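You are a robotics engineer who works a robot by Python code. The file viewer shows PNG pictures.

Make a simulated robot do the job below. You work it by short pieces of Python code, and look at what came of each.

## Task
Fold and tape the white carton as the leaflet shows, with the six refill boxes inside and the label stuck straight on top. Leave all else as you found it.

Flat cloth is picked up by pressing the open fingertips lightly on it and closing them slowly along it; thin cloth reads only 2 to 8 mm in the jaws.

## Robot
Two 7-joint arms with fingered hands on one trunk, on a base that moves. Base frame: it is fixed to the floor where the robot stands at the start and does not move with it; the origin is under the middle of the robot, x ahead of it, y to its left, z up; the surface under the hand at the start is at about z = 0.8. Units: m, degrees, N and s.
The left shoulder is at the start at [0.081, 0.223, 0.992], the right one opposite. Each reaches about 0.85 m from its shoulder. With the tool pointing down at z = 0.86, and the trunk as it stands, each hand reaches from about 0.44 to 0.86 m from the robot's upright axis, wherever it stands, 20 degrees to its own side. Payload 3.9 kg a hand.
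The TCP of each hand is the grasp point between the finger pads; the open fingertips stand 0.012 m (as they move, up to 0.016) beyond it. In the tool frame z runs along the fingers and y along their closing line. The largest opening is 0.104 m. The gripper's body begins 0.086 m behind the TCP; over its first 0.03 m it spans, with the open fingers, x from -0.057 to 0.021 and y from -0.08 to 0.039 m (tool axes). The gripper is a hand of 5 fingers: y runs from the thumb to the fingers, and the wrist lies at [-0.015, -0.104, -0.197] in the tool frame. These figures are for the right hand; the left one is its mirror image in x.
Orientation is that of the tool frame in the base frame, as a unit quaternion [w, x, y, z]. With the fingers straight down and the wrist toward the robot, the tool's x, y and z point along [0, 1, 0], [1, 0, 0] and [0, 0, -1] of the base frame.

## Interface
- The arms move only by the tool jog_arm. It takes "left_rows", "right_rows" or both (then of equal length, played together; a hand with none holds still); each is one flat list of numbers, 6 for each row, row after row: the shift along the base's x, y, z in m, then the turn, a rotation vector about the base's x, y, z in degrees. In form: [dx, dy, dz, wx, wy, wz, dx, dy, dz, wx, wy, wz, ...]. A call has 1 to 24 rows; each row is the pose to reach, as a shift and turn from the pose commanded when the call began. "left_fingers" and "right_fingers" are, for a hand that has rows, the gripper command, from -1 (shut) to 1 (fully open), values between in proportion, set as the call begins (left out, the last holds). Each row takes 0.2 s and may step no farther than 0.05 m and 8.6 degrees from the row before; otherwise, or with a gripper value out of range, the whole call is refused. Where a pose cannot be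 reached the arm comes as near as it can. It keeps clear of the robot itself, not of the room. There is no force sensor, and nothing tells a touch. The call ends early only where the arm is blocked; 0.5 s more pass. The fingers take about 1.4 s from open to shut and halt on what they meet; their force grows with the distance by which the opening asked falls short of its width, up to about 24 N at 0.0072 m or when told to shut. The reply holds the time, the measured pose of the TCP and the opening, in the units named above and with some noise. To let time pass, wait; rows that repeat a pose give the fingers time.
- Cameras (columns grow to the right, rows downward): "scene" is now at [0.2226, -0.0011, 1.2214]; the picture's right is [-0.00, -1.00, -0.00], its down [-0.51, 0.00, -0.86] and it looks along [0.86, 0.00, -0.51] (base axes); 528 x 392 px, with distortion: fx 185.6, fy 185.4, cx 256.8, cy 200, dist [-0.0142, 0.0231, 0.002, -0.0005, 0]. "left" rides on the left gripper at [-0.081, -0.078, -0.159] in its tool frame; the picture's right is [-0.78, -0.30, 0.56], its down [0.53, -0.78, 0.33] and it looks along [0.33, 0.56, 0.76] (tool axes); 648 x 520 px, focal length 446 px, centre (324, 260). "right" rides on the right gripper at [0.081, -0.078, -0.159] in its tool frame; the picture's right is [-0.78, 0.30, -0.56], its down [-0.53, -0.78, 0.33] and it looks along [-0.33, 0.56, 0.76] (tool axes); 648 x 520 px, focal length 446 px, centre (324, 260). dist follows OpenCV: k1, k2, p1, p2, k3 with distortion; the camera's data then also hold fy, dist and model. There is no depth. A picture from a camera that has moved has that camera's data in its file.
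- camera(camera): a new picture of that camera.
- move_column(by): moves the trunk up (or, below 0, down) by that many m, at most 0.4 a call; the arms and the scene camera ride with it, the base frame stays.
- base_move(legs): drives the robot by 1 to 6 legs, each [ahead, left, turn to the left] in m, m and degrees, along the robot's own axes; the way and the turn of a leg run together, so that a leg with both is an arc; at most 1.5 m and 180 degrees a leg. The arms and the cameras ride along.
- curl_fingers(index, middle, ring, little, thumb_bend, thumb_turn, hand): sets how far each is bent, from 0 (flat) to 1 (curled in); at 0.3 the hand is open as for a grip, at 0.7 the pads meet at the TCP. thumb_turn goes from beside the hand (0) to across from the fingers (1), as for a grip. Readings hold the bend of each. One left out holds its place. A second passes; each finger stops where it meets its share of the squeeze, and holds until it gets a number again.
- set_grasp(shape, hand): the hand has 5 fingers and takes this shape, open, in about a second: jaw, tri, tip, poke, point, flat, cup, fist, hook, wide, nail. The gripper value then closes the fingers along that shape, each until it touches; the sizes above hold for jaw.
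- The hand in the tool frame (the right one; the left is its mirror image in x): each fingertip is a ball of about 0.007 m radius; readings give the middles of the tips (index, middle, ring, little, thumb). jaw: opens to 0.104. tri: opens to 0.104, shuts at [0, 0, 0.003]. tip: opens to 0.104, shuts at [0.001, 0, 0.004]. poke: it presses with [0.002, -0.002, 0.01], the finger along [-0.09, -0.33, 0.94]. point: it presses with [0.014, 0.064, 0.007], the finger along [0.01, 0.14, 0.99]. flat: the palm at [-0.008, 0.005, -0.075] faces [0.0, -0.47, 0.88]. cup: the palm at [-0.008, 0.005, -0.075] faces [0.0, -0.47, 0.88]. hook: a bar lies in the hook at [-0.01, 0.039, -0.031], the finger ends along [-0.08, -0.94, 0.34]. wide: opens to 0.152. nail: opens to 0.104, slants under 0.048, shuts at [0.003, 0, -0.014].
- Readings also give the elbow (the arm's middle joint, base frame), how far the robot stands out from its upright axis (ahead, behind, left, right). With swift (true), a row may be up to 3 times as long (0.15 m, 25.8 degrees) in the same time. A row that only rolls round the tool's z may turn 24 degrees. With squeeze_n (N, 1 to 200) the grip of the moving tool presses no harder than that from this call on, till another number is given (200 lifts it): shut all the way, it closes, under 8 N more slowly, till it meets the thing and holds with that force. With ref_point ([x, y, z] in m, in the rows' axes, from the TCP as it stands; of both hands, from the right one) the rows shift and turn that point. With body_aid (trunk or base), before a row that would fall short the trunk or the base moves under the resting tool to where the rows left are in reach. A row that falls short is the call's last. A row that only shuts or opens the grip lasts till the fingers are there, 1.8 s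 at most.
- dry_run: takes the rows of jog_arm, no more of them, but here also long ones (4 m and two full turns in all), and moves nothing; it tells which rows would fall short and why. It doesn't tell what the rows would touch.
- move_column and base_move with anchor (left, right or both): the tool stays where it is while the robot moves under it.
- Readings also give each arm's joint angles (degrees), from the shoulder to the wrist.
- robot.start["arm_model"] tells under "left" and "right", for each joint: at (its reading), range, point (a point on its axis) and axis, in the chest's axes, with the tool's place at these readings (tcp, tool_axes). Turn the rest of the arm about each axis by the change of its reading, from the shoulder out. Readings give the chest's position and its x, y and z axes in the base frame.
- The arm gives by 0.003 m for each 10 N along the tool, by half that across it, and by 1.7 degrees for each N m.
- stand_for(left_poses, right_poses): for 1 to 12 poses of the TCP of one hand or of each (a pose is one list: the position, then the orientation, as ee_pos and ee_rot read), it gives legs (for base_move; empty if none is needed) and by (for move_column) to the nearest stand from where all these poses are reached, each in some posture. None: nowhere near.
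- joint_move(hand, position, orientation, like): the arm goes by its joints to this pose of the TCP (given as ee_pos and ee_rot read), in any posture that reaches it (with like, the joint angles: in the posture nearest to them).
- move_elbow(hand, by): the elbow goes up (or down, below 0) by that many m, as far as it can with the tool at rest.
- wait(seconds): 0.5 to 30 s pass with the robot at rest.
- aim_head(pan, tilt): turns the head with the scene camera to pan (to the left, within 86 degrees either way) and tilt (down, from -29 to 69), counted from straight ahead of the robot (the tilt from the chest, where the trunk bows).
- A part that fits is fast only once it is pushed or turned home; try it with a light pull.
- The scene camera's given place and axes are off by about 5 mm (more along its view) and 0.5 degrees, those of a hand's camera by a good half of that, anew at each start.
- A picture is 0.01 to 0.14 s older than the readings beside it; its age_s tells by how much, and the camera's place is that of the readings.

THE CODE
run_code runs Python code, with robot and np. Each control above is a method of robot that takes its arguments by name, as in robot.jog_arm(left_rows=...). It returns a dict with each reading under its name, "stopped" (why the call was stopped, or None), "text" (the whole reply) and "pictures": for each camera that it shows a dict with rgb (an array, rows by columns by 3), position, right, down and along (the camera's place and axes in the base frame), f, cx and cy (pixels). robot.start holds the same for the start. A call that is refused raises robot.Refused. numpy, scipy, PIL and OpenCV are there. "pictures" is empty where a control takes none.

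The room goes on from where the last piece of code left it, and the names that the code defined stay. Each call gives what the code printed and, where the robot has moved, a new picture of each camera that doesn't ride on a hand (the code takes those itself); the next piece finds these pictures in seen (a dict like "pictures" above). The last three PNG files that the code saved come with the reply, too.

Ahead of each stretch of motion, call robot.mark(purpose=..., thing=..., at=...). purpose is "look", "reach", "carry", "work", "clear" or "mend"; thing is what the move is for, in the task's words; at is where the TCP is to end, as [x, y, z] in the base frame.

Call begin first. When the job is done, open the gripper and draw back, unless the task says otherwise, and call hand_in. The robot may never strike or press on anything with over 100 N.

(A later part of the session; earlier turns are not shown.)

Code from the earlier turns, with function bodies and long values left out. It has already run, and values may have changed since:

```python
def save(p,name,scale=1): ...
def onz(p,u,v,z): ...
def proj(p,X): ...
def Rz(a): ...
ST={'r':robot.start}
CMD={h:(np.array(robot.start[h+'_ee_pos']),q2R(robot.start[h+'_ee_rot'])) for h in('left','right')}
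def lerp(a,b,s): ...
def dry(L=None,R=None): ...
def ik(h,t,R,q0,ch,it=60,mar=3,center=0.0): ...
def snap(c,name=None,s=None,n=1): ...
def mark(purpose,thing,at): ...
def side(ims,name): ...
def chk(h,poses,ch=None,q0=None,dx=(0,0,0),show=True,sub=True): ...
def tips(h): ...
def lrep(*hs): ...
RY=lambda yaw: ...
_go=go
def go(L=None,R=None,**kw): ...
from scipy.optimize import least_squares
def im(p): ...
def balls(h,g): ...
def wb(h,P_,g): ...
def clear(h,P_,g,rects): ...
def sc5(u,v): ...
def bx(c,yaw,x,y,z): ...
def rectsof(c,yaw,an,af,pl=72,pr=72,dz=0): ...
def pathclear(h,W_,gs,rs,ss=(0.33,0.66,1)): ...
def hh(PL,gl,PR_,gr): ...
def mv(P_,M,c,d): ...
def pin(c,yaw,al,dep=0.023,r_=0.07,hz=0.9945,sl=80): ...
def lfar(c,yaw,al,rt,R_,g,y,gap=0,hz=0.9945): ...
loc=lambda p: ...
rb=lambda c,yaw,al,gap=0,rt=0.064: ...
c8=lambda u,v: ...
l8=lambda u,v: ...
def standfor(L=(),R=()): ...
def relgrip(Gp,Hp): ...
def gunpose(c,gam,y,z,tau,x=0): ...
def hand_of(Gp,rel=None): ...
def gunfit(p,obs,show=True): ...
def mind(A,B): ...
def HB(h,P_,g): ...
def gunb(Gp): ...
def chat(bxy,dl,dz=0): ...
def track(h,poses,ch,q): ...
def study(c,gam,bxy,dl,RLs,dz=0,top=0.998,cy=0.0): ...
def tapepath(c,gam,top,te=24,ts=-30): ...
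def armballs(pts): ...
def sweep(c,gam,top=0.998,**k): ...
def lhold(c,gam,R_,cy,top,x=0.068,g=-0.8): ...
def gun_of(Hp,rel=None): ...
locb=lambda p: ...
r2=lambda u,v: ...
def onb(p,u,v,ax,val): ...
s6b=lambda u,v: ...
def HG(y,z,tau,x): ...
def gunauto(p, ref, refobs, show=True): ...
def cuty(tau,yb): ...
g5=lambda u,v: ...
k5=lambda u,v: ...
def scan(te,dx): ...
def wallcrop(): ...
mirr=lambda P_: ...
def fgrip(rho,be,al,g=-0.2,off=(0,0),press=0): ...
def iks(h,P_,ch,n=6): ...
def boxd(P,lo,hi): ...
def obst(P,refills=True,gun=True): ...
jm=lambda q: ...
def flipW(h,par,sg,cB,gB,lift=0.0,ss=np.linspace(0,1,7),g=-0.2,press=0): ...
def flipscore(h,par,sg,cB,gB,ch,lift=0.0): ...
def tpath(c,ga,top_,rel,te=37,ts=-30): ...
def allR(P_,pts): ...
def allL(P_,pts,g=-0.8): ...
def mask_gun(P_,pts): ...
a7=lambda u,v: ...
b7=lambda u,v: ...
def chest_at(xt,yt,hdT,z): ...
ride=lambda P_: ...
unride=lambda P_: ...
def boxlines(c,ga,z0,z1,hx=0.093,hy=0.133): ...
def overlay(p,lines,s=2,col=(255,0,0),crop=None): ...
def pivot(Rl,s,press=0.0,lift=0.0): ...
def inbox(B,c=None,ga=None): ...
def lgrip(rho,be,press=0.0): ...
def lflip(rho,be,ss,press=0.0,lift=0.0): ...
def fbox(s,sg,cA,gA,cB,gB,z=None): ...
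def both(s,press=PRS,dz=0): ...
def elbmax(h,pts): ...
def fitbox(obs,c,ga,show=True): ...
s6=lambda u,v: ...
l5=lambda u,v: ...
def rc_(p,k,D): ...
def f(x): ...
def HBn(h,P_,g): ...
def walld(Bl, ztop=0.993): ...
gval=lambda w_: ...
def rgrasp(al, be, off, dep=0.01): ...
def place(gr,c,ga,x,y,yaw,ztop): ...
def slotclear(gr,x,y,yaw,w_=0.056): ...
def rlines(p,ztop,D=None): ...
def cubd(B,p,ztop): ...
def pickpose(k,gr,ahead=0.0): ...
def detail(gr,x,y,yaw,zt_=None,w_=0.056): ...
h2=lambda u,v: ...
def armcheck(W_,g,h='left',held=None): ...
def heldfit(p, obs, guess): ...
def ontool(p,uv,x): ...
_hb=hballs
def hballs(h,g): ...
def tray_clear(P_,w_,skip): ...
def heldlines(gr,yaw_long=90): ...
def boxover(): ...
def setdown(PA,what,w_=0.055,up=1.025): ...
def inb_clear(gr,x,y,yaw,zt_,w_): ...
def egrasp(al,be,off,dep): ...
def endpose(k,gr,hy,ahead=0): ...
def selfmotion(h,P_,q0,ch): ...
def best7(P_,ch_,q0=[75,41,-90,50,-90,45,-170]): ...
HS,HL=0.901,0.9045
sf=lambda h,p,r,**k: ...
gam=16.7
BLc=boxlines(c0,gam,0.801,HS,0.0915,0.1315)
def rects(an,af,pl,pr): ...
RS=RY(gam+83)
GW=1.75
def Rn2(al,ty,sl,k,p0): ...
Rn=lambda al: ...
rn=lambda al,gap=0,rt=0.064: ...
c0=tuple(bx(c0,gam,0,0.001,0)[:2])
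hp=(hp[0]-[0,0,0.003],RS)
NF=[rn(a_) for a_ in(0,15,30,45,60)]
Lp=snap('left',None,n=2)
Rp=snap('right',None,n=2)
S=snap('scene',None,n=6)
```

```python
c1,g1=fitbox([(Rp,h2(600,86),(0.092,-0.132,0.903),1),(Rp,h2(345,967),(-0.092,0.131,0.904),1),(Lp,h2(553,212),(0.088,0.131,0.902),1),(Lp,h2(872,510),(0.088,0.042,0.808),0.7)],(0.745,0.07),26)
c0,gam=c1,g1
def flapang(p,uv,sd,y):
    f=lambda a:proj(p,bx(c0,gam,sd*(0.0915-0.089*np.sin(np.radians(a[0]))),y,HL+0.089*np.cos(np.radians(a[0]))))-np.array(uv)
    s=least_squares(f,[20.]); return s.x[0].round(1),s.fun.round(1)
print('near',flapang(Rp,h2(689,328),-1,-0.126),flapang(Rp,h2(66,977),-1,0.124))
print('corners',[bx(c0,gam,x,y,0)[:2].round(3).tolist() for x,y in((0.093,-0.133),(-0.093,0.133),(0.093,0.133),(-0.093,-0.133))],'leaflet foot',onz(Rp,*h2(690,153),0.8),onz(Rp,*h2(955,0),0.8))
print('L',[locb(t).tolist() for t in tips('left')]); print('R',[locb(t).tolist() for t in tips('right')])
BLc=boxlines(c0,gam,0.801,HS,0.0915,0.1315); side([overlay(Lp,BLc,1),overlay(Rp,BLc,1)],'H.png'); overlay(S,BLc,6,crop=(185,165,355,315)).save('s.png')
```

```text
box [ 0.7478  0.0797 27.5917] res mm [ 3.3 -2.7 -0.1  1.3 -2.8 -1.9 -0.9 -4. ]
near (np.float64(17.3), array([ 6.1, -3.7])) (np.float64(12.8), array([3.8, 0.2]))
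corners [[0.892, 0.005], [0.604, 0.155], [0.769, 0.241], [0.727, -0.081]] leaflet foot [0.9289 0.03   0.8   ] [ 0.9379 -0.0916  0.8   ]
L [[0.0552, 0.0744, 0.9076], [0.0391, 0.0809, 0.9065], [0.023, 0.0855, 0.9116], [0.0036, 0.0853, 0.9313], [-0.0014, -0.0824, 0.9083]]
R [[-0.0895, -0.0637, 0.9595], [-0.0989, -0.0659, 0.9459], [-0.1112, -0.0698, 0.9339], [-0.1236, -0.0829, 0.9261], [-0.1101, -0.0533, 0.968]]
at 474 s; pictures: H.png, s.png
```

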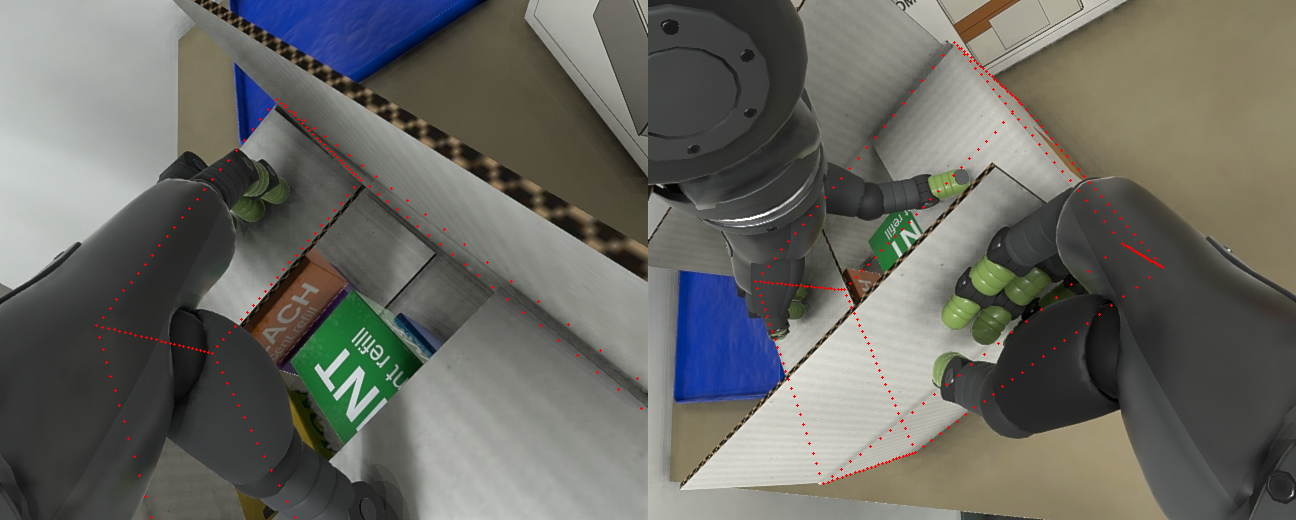

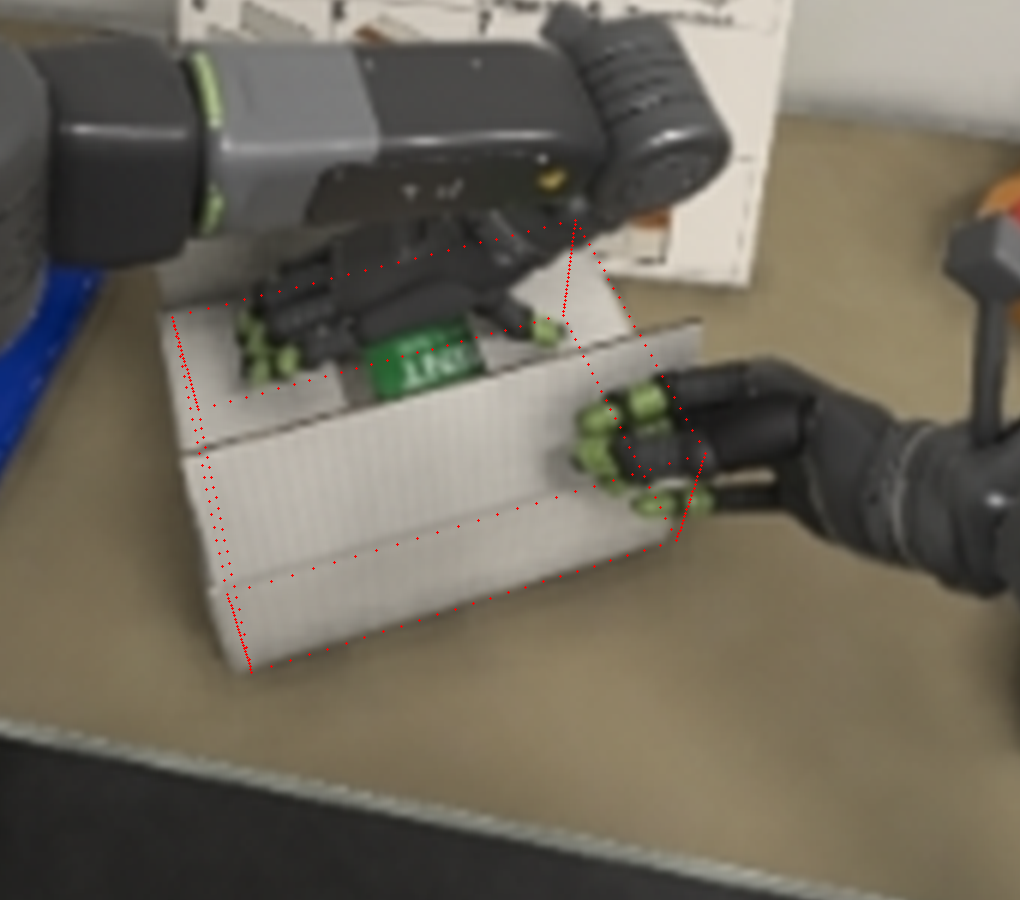

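```python
pn=lambda al,r_=0.07,dep=0.025:pin(c0,gam,al,dep,r_,HL)
P0=pn(7); pre=(P0[0]+Rz(gam)@[0,-0.052,0],P0[1])
WRr=[(CMD['right'][0]+Rz(gam)@[-0.02,-0.015,0.003],CMD['right'][1]),(pre[0]+Rz(gam)@[-0.022,-0.005,0],lerp(CMD['right'],pre,0.7)[1]),pre]
pathclear('right',WRr+[P0],[-0.8,-0.8,-0.6,-0.25,-0.25],rects(8,-5,92,92),ss=(0.5,1))
hp2=(bx(c0,gam,0.049,0.001,0.889),RY(gam+83))
print([hh(CMD['left'],GW,p,-0.25) for p in(pre,P0)],[hh(hp2,GW,pn(a_),-1) for a_ in(7,30,55)])
_=chk('right',WRr+[P0,pn(30),pn(55)]); _=chk('left',[hp2])
r=dry(R=WRr+[P0,pn(30),pn(55)],L=[hp2]*6)
if 'fall short' not in r['text']:
    mark('mend','near long top flap of the white carton',P0[0])
    go(R=WRr[:1],v=0.012,quiet=True); go(R=WRr[1:],rf=-0.48,v=0.025,w=7)
    Lp=snap('left',None); Rp=snap('right',None,n=2); overlay(Rp,BLc).save('r.png'); print(ST['r']['right_fingertips'])
```

```text
r 0 0.5 near:-1(idip) far:179(idip) sl:116(mtip) sr:36(rdip)
r 0 1 near:10(idip) far:189(idip) sl:125(mtip) sr:44(rdip)
r 1 0.5 near:-1(idip) far:177(idip) sl:161(mtip) sr:34(rdip)
r 1 1 near:19(itip) far:171(idip) sl:199(mtip) sr:44(rtip)
r 2 0.5 near:16(itip) far:156(idip) sl:194(mtip) sr:41(rtip)
r 2 1 near:22(itip) far:140(idip) sl:190(mtip) sr:39(rtip)
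r 3 0.5 near:17(itip) far:135(ipip) sl:165(mtip) sr:24(ltip)
r 3 1 near:17(itip) far:131(ipip) sl:141(mtip) sr:19(ldip)
['hands 67 (wrist,idip)', 'hands 42 (neck,idip)'] ['hands 70 (wrist,ipip)', 'hands 61 (p4,itip)', 'hands 56 (tip_,idip)']
r 0 [  -3   34   -8  134 -128   67  -90] err 0mm 0.0deg elbow [ 0.39 -0.4   0.95] wrist [ 0.6  -0.22  1.08]
r 1 [   2   43   -4  106  -77   58 -147] err 0mm 0.0deg elbow [ 0.42 -0.43  0.98] wrist [ 0.7  -0.32  1.03]
r 2 [  11   32   -1   95  -76   72 -161] err 0mm 0.0deg elbow [ 0.45 -0.38  0.95] wrist [ 0.75 -0.32  1.01]
r 3 [   8   28   -4  102  -82   67 -157] err 0mm 0.0deg elbow [ 0.44 -0.36  0.94] wrist [ 0.72 -0.27  1.01]
r 4 [  21   37  -20   96  -83   68 -133] err 0mm 0.0deg elbow [ 0.5  -0.39  0.98] wrist [ 0.76 -0.25  1.03]
r 5 [  38   39  -39   84  -78   74 -115] err 0mm 0.0deg elbow [ 0.56 -0.38  1.02] wrist [ 0.82 -0.22  1.04]
l 0 [  85  -11 -113   47  -92  105  -22] err 0mm 0.0deg elbow [0.6  0.2  1.18] wrist [0.81 0.   1.09]
every row is in reach
left fingertips at the last pose, as now bent (base frame): [[0.787, -0.053, 0.903], [0.77, -0.052, 0.902], [0.753, -0.054, 0.906], [0.735, -0.06, 0.927], [0.791, -0.219, 0.904]]
right fingertips at the last pose, as now bent (base frame): [[0.733, -0.244, 0.937], [0.72, -0.25, 0.927], [0.709, -0.259, 0.918], [0.702, -0.275, 0.909], [0.714, -0.25, 0.955]]
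t 478.6
 right: pos [ 0.7462 -0.0942  0.9729] err [ 0.7  0.9 -1.1]mm 0.1deg w=0.0389 q=[10.3, 30.0, 0.6, 95.5, -77.4, 73.3, -160.9]
[[0.0059, 0.0271, 0.0042], [-0.011, 0.0267, 0.0042], [-0.028, 0.0271, -0.0001], [-0.0439, 0.0289, -0.0123], [-0.0001, -0.0284, 0.0037]]
at 479 s; pictures: scene, r.png
```

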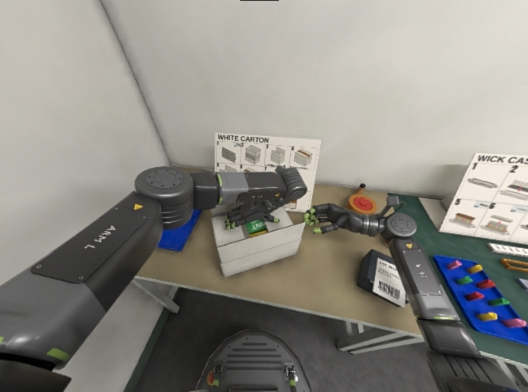

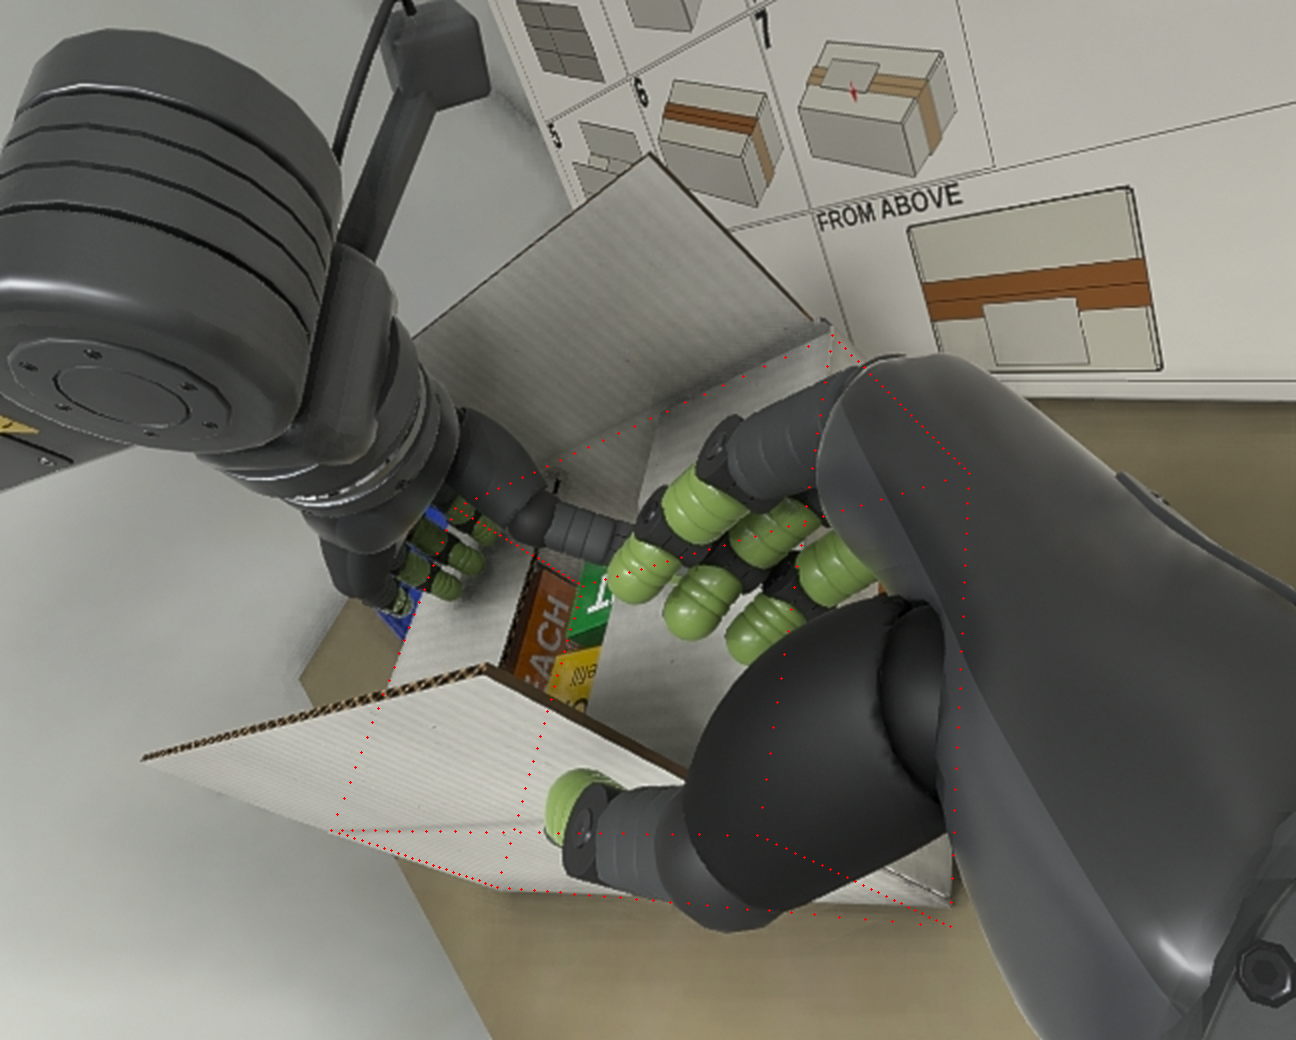

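```python
c1,g1=fitbox([(Rp,h2(826,323),(0.092,-0.132,0.903),1),(Rp,h2(330,831),(-0.092,0.131,0.904),1),(Rp,h2(500,890),(-0.093,0.133,0.802),1),(Rp,h2(950,903),(-0.093,-0.133,0.802),1)],c0,gam)
c0,gam=c1,g1
print('near',flapang(Rp,h2(487,668),-1,-0.127),flapang(Rp,h2(142,760),-1,0.127),'far',flapang(Rp,h2(651,153),1,-0.127))
print(onb(Rp,*h2(487,668),1,-0.127),[locb(t).tolist() for t in tips('right')],[locb(t).tolist() for t in tips('left')])
```

```text
box [ 0.7506  0.0826 29.2874] res mm [-1.  -1.4 -1.5 -1.1 -2.9 -0.4  2.7  1. ]
near (np.float64(0.9), array([1.7, 0.5])) (np.float64(0.6), array([-0.2, -0.1])) far (np.float64(-2.7), array([-0.6, -0.2]))
[-0.0903 -0.127   0.9944] [[-0.0627, -0.1478, 0.9746], [-0.0652, -0.1507, 0.9582], [-0.067, -0.1579, 0.9423], [-0.0673, -0.1726, 0.9286], [-0.1185, -0.1476, 0.9756]] [[0.0534, 0.0689, 0.9051], [0.0374, 0.0749, 0.9043], [0.0216, 0.0809, 0.9093], [0.0022, 0.0813, 0.9292], [-0.008, -0.0865, 0.9071]]
at 479 s; pictures: none, as the robot has not moved
```

```python
P0=pn(1); hp2=(bx(c0,gam,0.049,0.001,0.8895),RY(gam+83))
RLs=[pn(a_,0.069) for a_ in(12,24,36,46,55)]
r=dry(R=[P0]+RLs,L=[hp2]*6)
if 'fall short' not in r['text']:
    mark('reach','near long top flap of the white carton',P0[0])
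    go(R=[P0],v=0.014,quiet=True); go(R=[P0],rf=-1); print(ST['r']['right_fingertips'])
    mark('work','near long top flap of the white carton',RLs[-1][0])
    go(L=[hp2],v=0.008,w=3,quiet=True)
    go(R=RLs,v=0.01,w=4.2); lrep()
    S=snap('scene',None,n=3); Lp=snap('left'); Rp=snap('right'); BLc=boxlines(c0,gam,0.801,HS,0.0915,0.1315)
    overlay(Rp,BLc).save('r.png'); overlay(Lp,BLc,1).save('l.png'); overlay(S,BLc,6,crop=(185,165,355,315)).save('s.png')
```

```text
every row is in reach
left fingertips at the last pose, as now bent (base frame): [[0.788, -0.049, 0.904], [0.771, -0.05, 0.903], [0.754, -0.051, 0.907], [0.736, -0.058, 0.928], [0.796, -0.215, 0.906]]
right fingertips at the last pose, as now bent (base frame): [[0.747, -0.241, 0.925], [0.734, -0.247, 0.915], [0.723, -0.256, 0.906], [0.717, -0.272, 0.897], [0.712, -0.251, 0.966]]
t 482.0
 right: pos [ 0.7233 -0.051   0.9734] err [ 1.5 -0.5 -1.1]mm 0.3deg w=0.0 q=[8.0, 24.7, -1.0, 100.5, -80.1, 70.4, -164.6]
[[0.0058, 0.0032, 0.0038], [-0.0115, 0.0046, 0.0033], [-0.0283, 0.0024, 0.0009], [-0.0431, 0.0032, -0.0109], [-0.0002, -0.0091, 0.0031]]
t 487.2
 right: pos [ 0.7707 -0.0245  0.944 ] err [ 0.7 -1.1 -0.1]mm 0.5deg w=0.0 q=[33.3, 28.7, -22.9, 82.1, -90.1, 87.1, -115.4]
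 live left [0.7938 0.1069 0.8904] err [ 1.  -0.6  0.9] 0.34 bend [0.14, 0.16, 0.13, 0.0, 0.0, 1.0] 
   tips [[0.7686, 0.1857, 0.9046], [0.7523, 0.1801, 0.904], [0.8257, 0.0273, 0.9069]]
 live right [ 0.7706 -0.0236  0.9429] err [ 0.6 -0.2 -1.2] 0.59 bend [0.7, 0.71, 0.71, 0.71, 0.69, 1.0] 
   tips [[0.7722, -0.018, 0.9434], [0.7628, -0.0249, 0.933], [0.7645, -0.024, 0.95]]
at 487 s; pictures: scene, r.png, l.png, s.png
```

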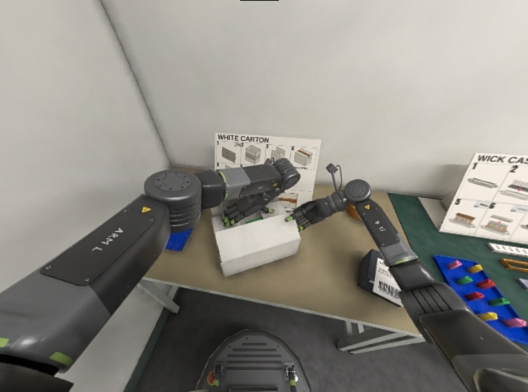

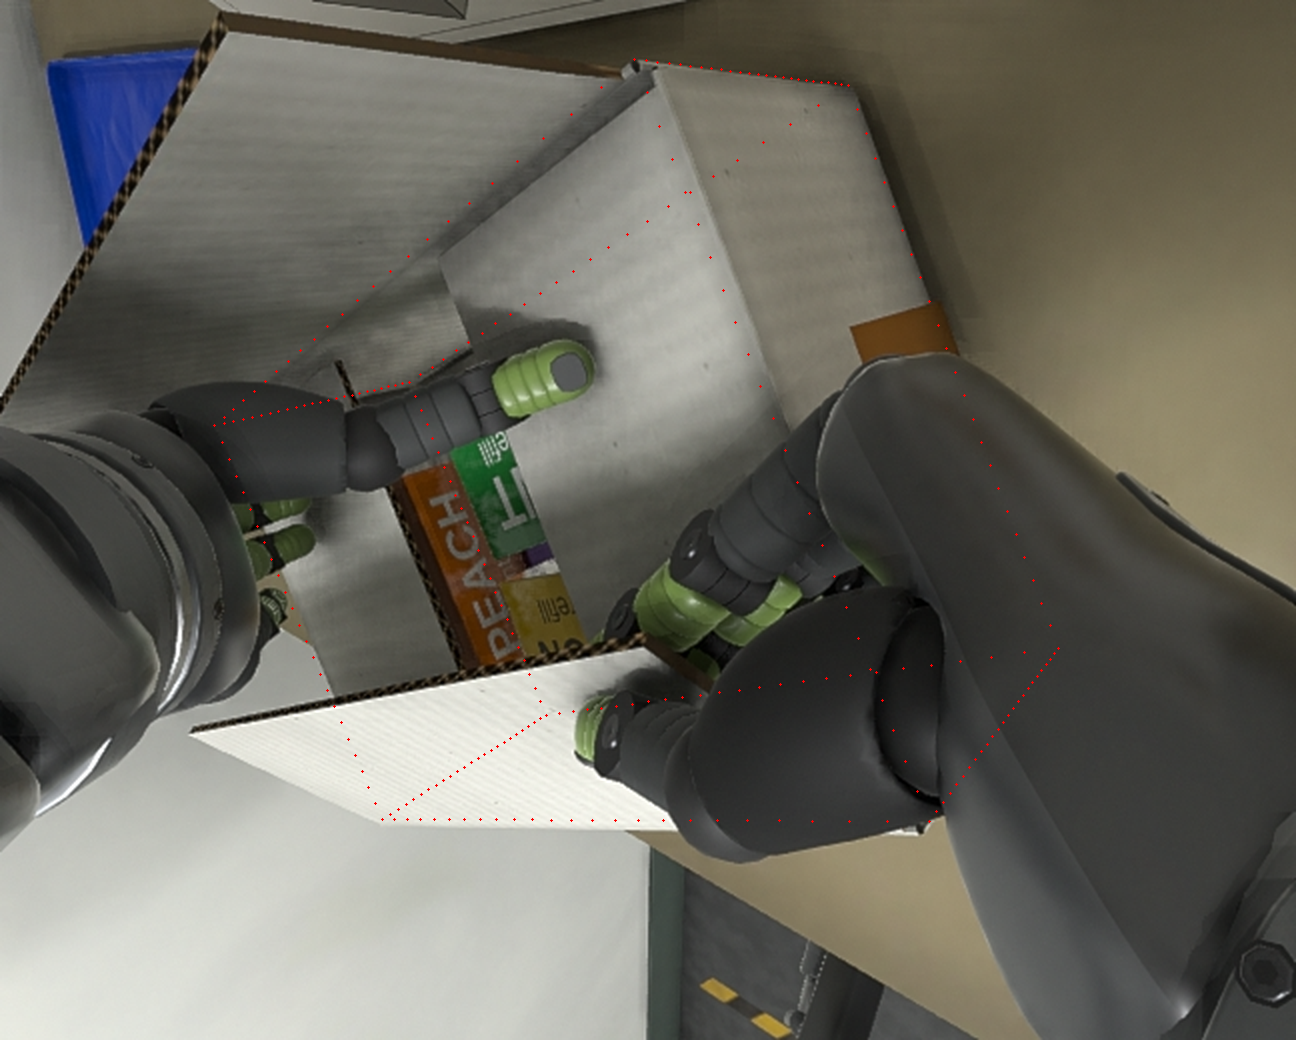

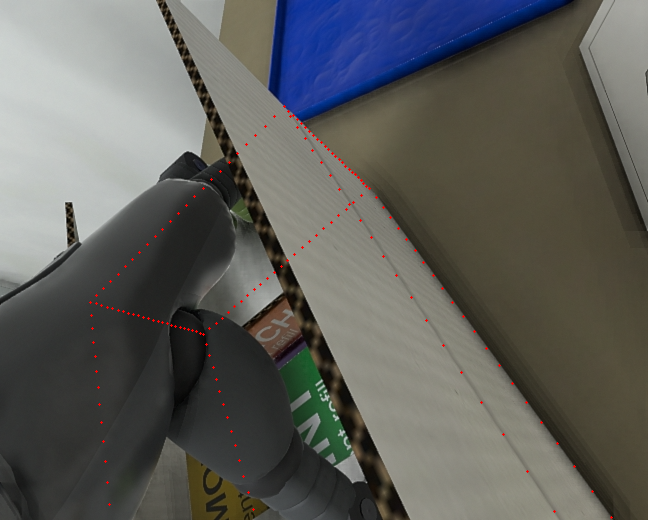

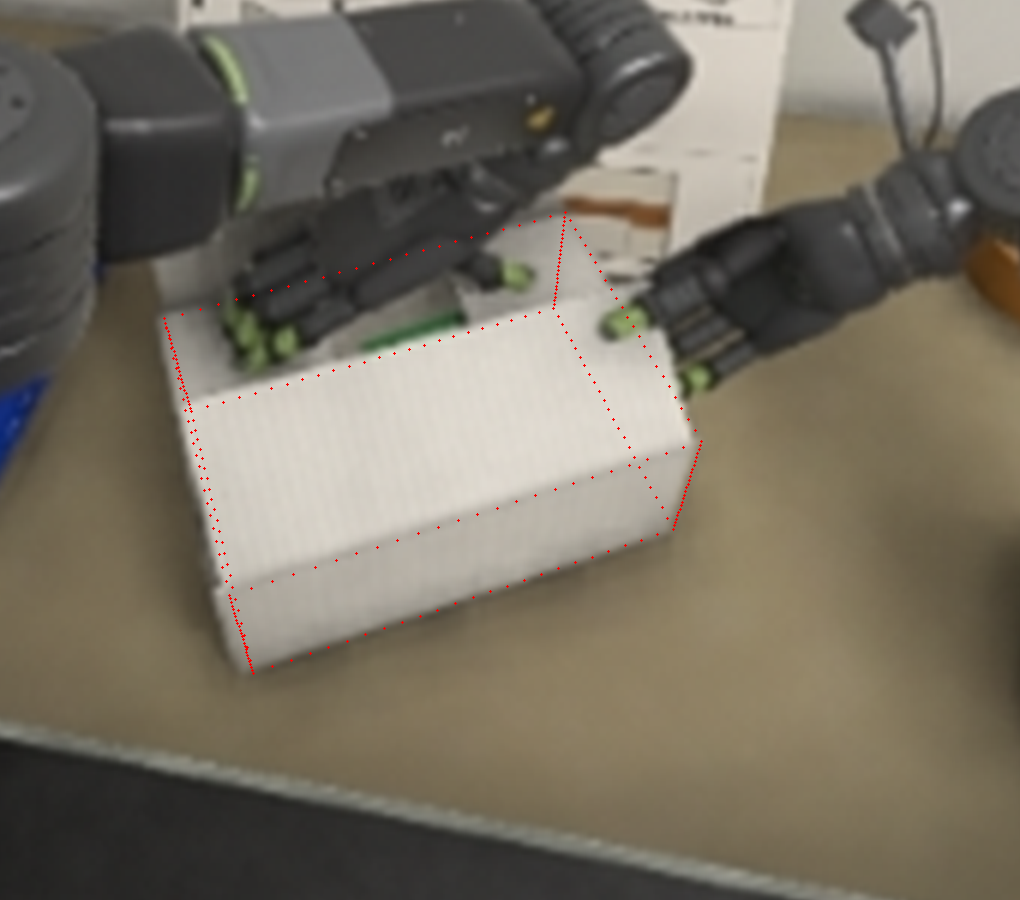

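```python
import inspect, linecache
S=snap('scene','s.png'); Lp=snap('left','l.png'); Rp=snap('right','r.png')
lrep()
print(c0,gam)
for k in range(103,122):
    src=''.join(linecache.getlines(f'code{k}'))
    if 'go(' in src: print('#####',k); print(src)
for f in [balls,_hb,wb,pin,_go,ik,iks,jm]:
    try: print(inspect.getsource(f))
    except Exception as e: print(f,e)
```

```text
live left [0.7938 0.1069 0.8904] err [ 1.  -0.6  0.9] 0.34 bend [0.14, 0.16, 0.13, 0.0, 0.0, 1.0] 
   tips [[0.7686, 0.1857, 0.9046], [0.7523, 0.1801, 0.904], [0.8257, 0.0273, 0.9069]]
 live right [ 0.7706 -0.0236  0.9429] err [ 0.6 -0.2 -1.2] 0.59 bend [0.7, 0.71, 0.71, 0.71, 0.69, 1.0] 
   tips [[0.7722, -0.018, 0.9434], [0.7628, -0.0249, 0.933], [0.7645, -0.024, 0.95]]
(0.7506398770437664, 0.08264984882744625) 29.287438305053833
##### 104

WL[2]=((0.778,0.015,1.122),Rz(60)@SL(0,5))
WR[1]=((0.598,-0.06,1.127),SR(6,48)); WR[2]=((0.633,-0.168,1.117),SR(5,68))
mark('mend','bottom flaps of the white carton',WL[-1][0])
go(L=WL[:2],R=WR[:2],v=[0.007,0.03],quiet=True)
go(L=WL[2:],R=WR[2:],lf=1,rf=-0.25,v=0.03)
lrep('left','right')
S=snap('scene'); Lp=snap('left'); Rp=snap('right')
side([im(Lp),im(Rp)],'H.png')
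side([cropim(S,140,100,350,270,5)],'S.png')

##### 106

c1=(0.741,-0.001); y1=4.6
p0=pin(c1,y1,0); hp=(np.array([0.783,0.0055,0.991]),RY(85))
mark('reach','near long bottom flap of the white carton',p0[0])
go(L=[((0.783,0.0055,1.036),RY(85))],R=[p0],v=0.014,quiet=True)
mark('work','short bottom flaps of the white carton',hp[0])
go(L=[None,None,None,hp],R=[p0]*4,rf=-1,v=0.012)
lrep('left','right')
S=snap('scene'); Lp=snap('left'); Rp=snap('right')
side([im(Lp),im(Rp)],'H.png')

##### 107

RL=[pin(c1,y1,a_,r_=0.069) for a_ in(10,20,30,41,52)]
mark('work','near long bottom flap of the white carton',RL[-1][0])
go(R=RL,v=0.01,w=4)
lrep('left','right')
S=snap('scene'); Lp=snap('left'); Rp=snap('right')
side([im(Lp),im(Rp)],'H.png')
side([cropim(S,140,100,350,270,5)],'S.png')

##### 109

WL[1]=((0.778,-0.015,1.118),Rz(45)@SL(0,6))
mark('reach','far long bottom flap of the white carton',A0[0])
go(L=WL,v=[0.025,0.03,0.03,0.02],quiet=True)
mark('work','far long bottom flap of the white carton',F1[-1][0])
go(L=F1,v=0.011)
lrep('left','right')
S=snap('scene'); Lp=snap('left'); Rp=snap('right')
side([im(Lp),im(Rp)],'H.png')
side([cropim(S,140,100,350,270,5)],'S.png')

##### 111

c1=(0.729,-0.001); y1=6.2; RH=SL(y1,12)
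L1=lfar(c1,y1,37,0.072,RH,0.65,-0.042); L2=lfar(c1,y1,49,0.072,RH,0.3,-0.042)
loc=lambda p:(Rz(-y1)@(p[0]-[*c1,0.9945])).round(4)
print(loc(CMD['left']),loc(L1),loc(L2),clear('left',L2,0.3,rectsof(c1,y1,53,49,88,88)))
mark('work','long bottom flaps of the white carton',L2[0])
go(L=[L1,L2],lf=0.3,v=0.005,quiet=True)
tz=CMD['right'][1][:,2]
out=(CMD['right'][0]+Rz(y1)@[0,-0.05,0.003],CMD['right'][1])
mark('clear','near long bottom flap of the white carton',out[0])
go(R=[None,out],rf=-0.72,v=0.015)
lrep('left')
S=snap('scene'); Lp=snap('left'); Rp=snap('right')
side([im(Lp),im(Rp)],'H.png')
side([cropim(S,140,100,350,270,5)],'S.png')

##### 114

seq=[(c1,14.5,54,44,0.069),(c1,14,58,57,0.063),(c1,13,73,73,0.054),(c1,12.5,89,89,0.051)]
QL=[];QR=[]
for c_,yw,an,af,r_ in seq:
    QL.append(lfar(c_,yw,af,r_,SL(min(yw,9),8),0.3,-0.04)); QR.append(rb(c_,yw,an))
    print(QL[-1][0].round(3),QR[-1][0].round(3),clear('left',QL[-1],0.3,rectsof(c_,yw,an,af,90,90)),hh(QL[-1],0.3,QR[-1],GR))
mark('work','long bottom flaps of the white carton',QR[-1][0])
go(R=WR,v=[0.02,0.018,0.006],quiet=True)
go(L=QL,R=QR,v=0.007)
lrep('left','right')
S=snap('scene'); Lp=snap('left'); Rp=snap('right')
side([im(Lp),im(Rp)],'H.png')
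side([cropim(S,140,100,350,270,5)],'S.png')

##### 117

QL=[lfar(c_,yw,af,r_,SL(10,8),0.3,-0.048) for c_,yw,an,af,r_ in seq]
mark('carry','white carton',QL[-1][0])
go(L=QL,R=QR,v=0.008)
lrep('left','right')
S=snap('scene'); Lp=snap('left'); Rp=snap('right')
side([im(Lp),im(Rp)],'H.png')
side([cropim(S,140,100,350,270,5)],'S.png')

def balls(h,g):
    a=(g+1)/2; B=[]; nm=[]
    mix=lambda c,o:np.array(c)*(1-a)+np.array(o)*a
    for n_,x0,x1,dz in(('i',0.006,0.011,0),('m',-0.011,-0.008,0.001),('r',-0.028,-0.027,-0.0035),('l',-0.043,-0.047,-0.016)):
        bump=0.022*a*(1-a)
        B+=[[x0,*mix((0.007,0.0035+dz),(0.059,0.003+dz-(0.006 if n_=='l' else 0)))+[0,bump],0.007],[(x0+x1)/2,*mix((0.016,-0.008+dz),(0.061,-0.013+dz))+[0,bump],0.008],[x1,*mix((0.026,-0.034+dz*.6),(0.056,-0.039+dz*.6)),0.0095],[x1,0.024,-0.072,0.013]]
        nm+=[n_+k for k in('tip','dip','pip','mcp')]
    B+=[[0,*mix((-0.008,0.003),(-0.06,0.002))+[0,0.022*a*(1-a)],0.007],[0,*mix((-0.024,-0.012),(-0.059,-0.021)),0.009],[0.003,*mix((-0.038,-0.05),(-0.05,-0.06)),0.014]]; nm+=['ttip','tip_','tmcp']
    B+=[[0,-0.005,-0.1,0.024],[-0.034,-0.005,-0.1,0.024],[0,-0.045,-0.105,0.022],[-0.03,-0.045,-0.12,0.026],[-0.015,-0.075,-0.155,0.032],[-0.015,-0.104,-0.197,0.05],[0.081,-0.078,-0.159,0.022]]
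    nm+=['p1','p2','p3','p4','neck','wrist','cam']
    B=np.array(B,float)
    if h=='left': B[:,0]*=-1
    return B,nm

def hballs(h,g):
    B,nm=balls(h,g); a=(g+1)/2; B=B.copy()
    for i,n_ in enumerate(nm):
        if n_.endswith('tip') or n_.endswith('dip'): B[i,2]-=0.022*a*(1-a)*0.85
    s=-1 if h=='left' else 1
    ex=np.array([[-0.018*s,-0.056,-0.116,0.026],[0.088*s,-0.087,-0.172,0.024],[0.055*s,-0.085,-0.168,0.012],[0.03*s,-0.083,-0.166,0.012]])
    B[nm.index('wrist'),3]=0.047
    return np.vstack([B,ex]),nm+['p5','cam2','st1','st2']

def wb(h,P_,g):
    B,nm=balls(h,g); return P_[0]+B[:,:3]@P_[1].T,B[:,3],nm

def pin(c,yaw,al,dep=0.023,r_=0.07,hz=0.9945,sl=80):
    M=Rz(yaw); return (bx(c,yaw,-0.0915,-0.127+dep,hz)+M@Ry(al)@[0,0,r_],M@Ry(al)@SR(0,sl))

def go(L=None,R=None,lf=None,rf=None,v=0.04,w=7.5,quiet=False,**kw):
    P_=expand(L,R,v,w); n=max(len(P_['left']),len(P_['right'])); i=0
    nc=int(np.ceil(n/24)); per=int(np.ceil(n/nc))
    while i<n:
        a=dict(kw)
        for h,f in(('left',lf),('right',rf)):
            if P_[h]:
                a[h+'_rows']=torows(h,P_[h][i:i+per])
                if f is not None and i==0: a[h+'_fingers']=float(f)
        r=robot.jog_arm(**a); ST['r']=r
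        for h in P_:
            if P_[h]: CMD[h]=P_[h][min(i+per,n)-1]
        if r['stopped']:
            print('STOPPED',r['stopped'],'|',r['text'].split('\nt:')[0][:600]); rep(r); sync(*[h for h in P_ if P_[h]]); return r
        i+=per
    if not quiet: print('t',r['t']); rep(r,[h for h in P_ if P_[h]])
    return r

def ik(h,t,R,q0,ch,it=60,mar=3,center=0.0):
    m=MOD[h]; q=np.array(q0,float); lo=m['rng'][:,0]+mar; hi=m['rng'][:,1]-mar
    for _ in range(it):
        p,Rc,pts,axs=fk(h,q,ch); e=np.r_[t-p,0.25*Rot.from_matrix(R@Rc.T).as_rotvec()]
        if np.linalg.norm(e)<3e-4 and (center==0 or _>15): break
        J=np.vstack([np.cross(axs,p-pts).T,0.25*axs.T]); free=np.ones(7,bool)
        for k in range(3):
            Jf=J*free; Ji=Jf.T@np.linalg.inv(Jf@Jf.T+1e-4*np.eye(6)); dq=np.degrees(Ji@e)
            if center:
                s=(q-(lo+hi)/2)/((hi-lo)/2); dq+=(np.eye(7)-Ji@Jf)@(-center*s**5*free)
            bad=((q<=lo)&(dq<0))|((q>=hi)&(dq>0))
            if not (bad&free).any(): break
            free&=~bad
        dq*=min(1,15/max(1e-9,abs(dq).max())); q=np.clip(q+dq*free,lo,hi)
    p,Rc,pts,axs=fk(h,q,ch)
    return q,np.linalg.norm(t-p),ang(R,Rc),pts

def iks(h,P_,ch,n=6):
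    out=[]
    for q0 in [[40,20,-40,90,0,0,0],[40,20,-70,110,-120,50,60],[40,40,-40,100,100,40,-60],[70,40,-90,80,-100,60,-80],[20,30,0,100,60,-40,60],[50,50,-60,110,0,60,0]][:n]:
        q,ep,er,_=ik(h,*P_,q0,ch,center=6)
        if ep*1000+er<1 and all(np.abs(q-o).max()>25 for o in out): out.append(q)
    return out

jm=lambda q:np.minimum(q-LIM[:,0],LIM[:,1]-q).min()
at 487 s; pictures: s.png, l.png, r.png
```

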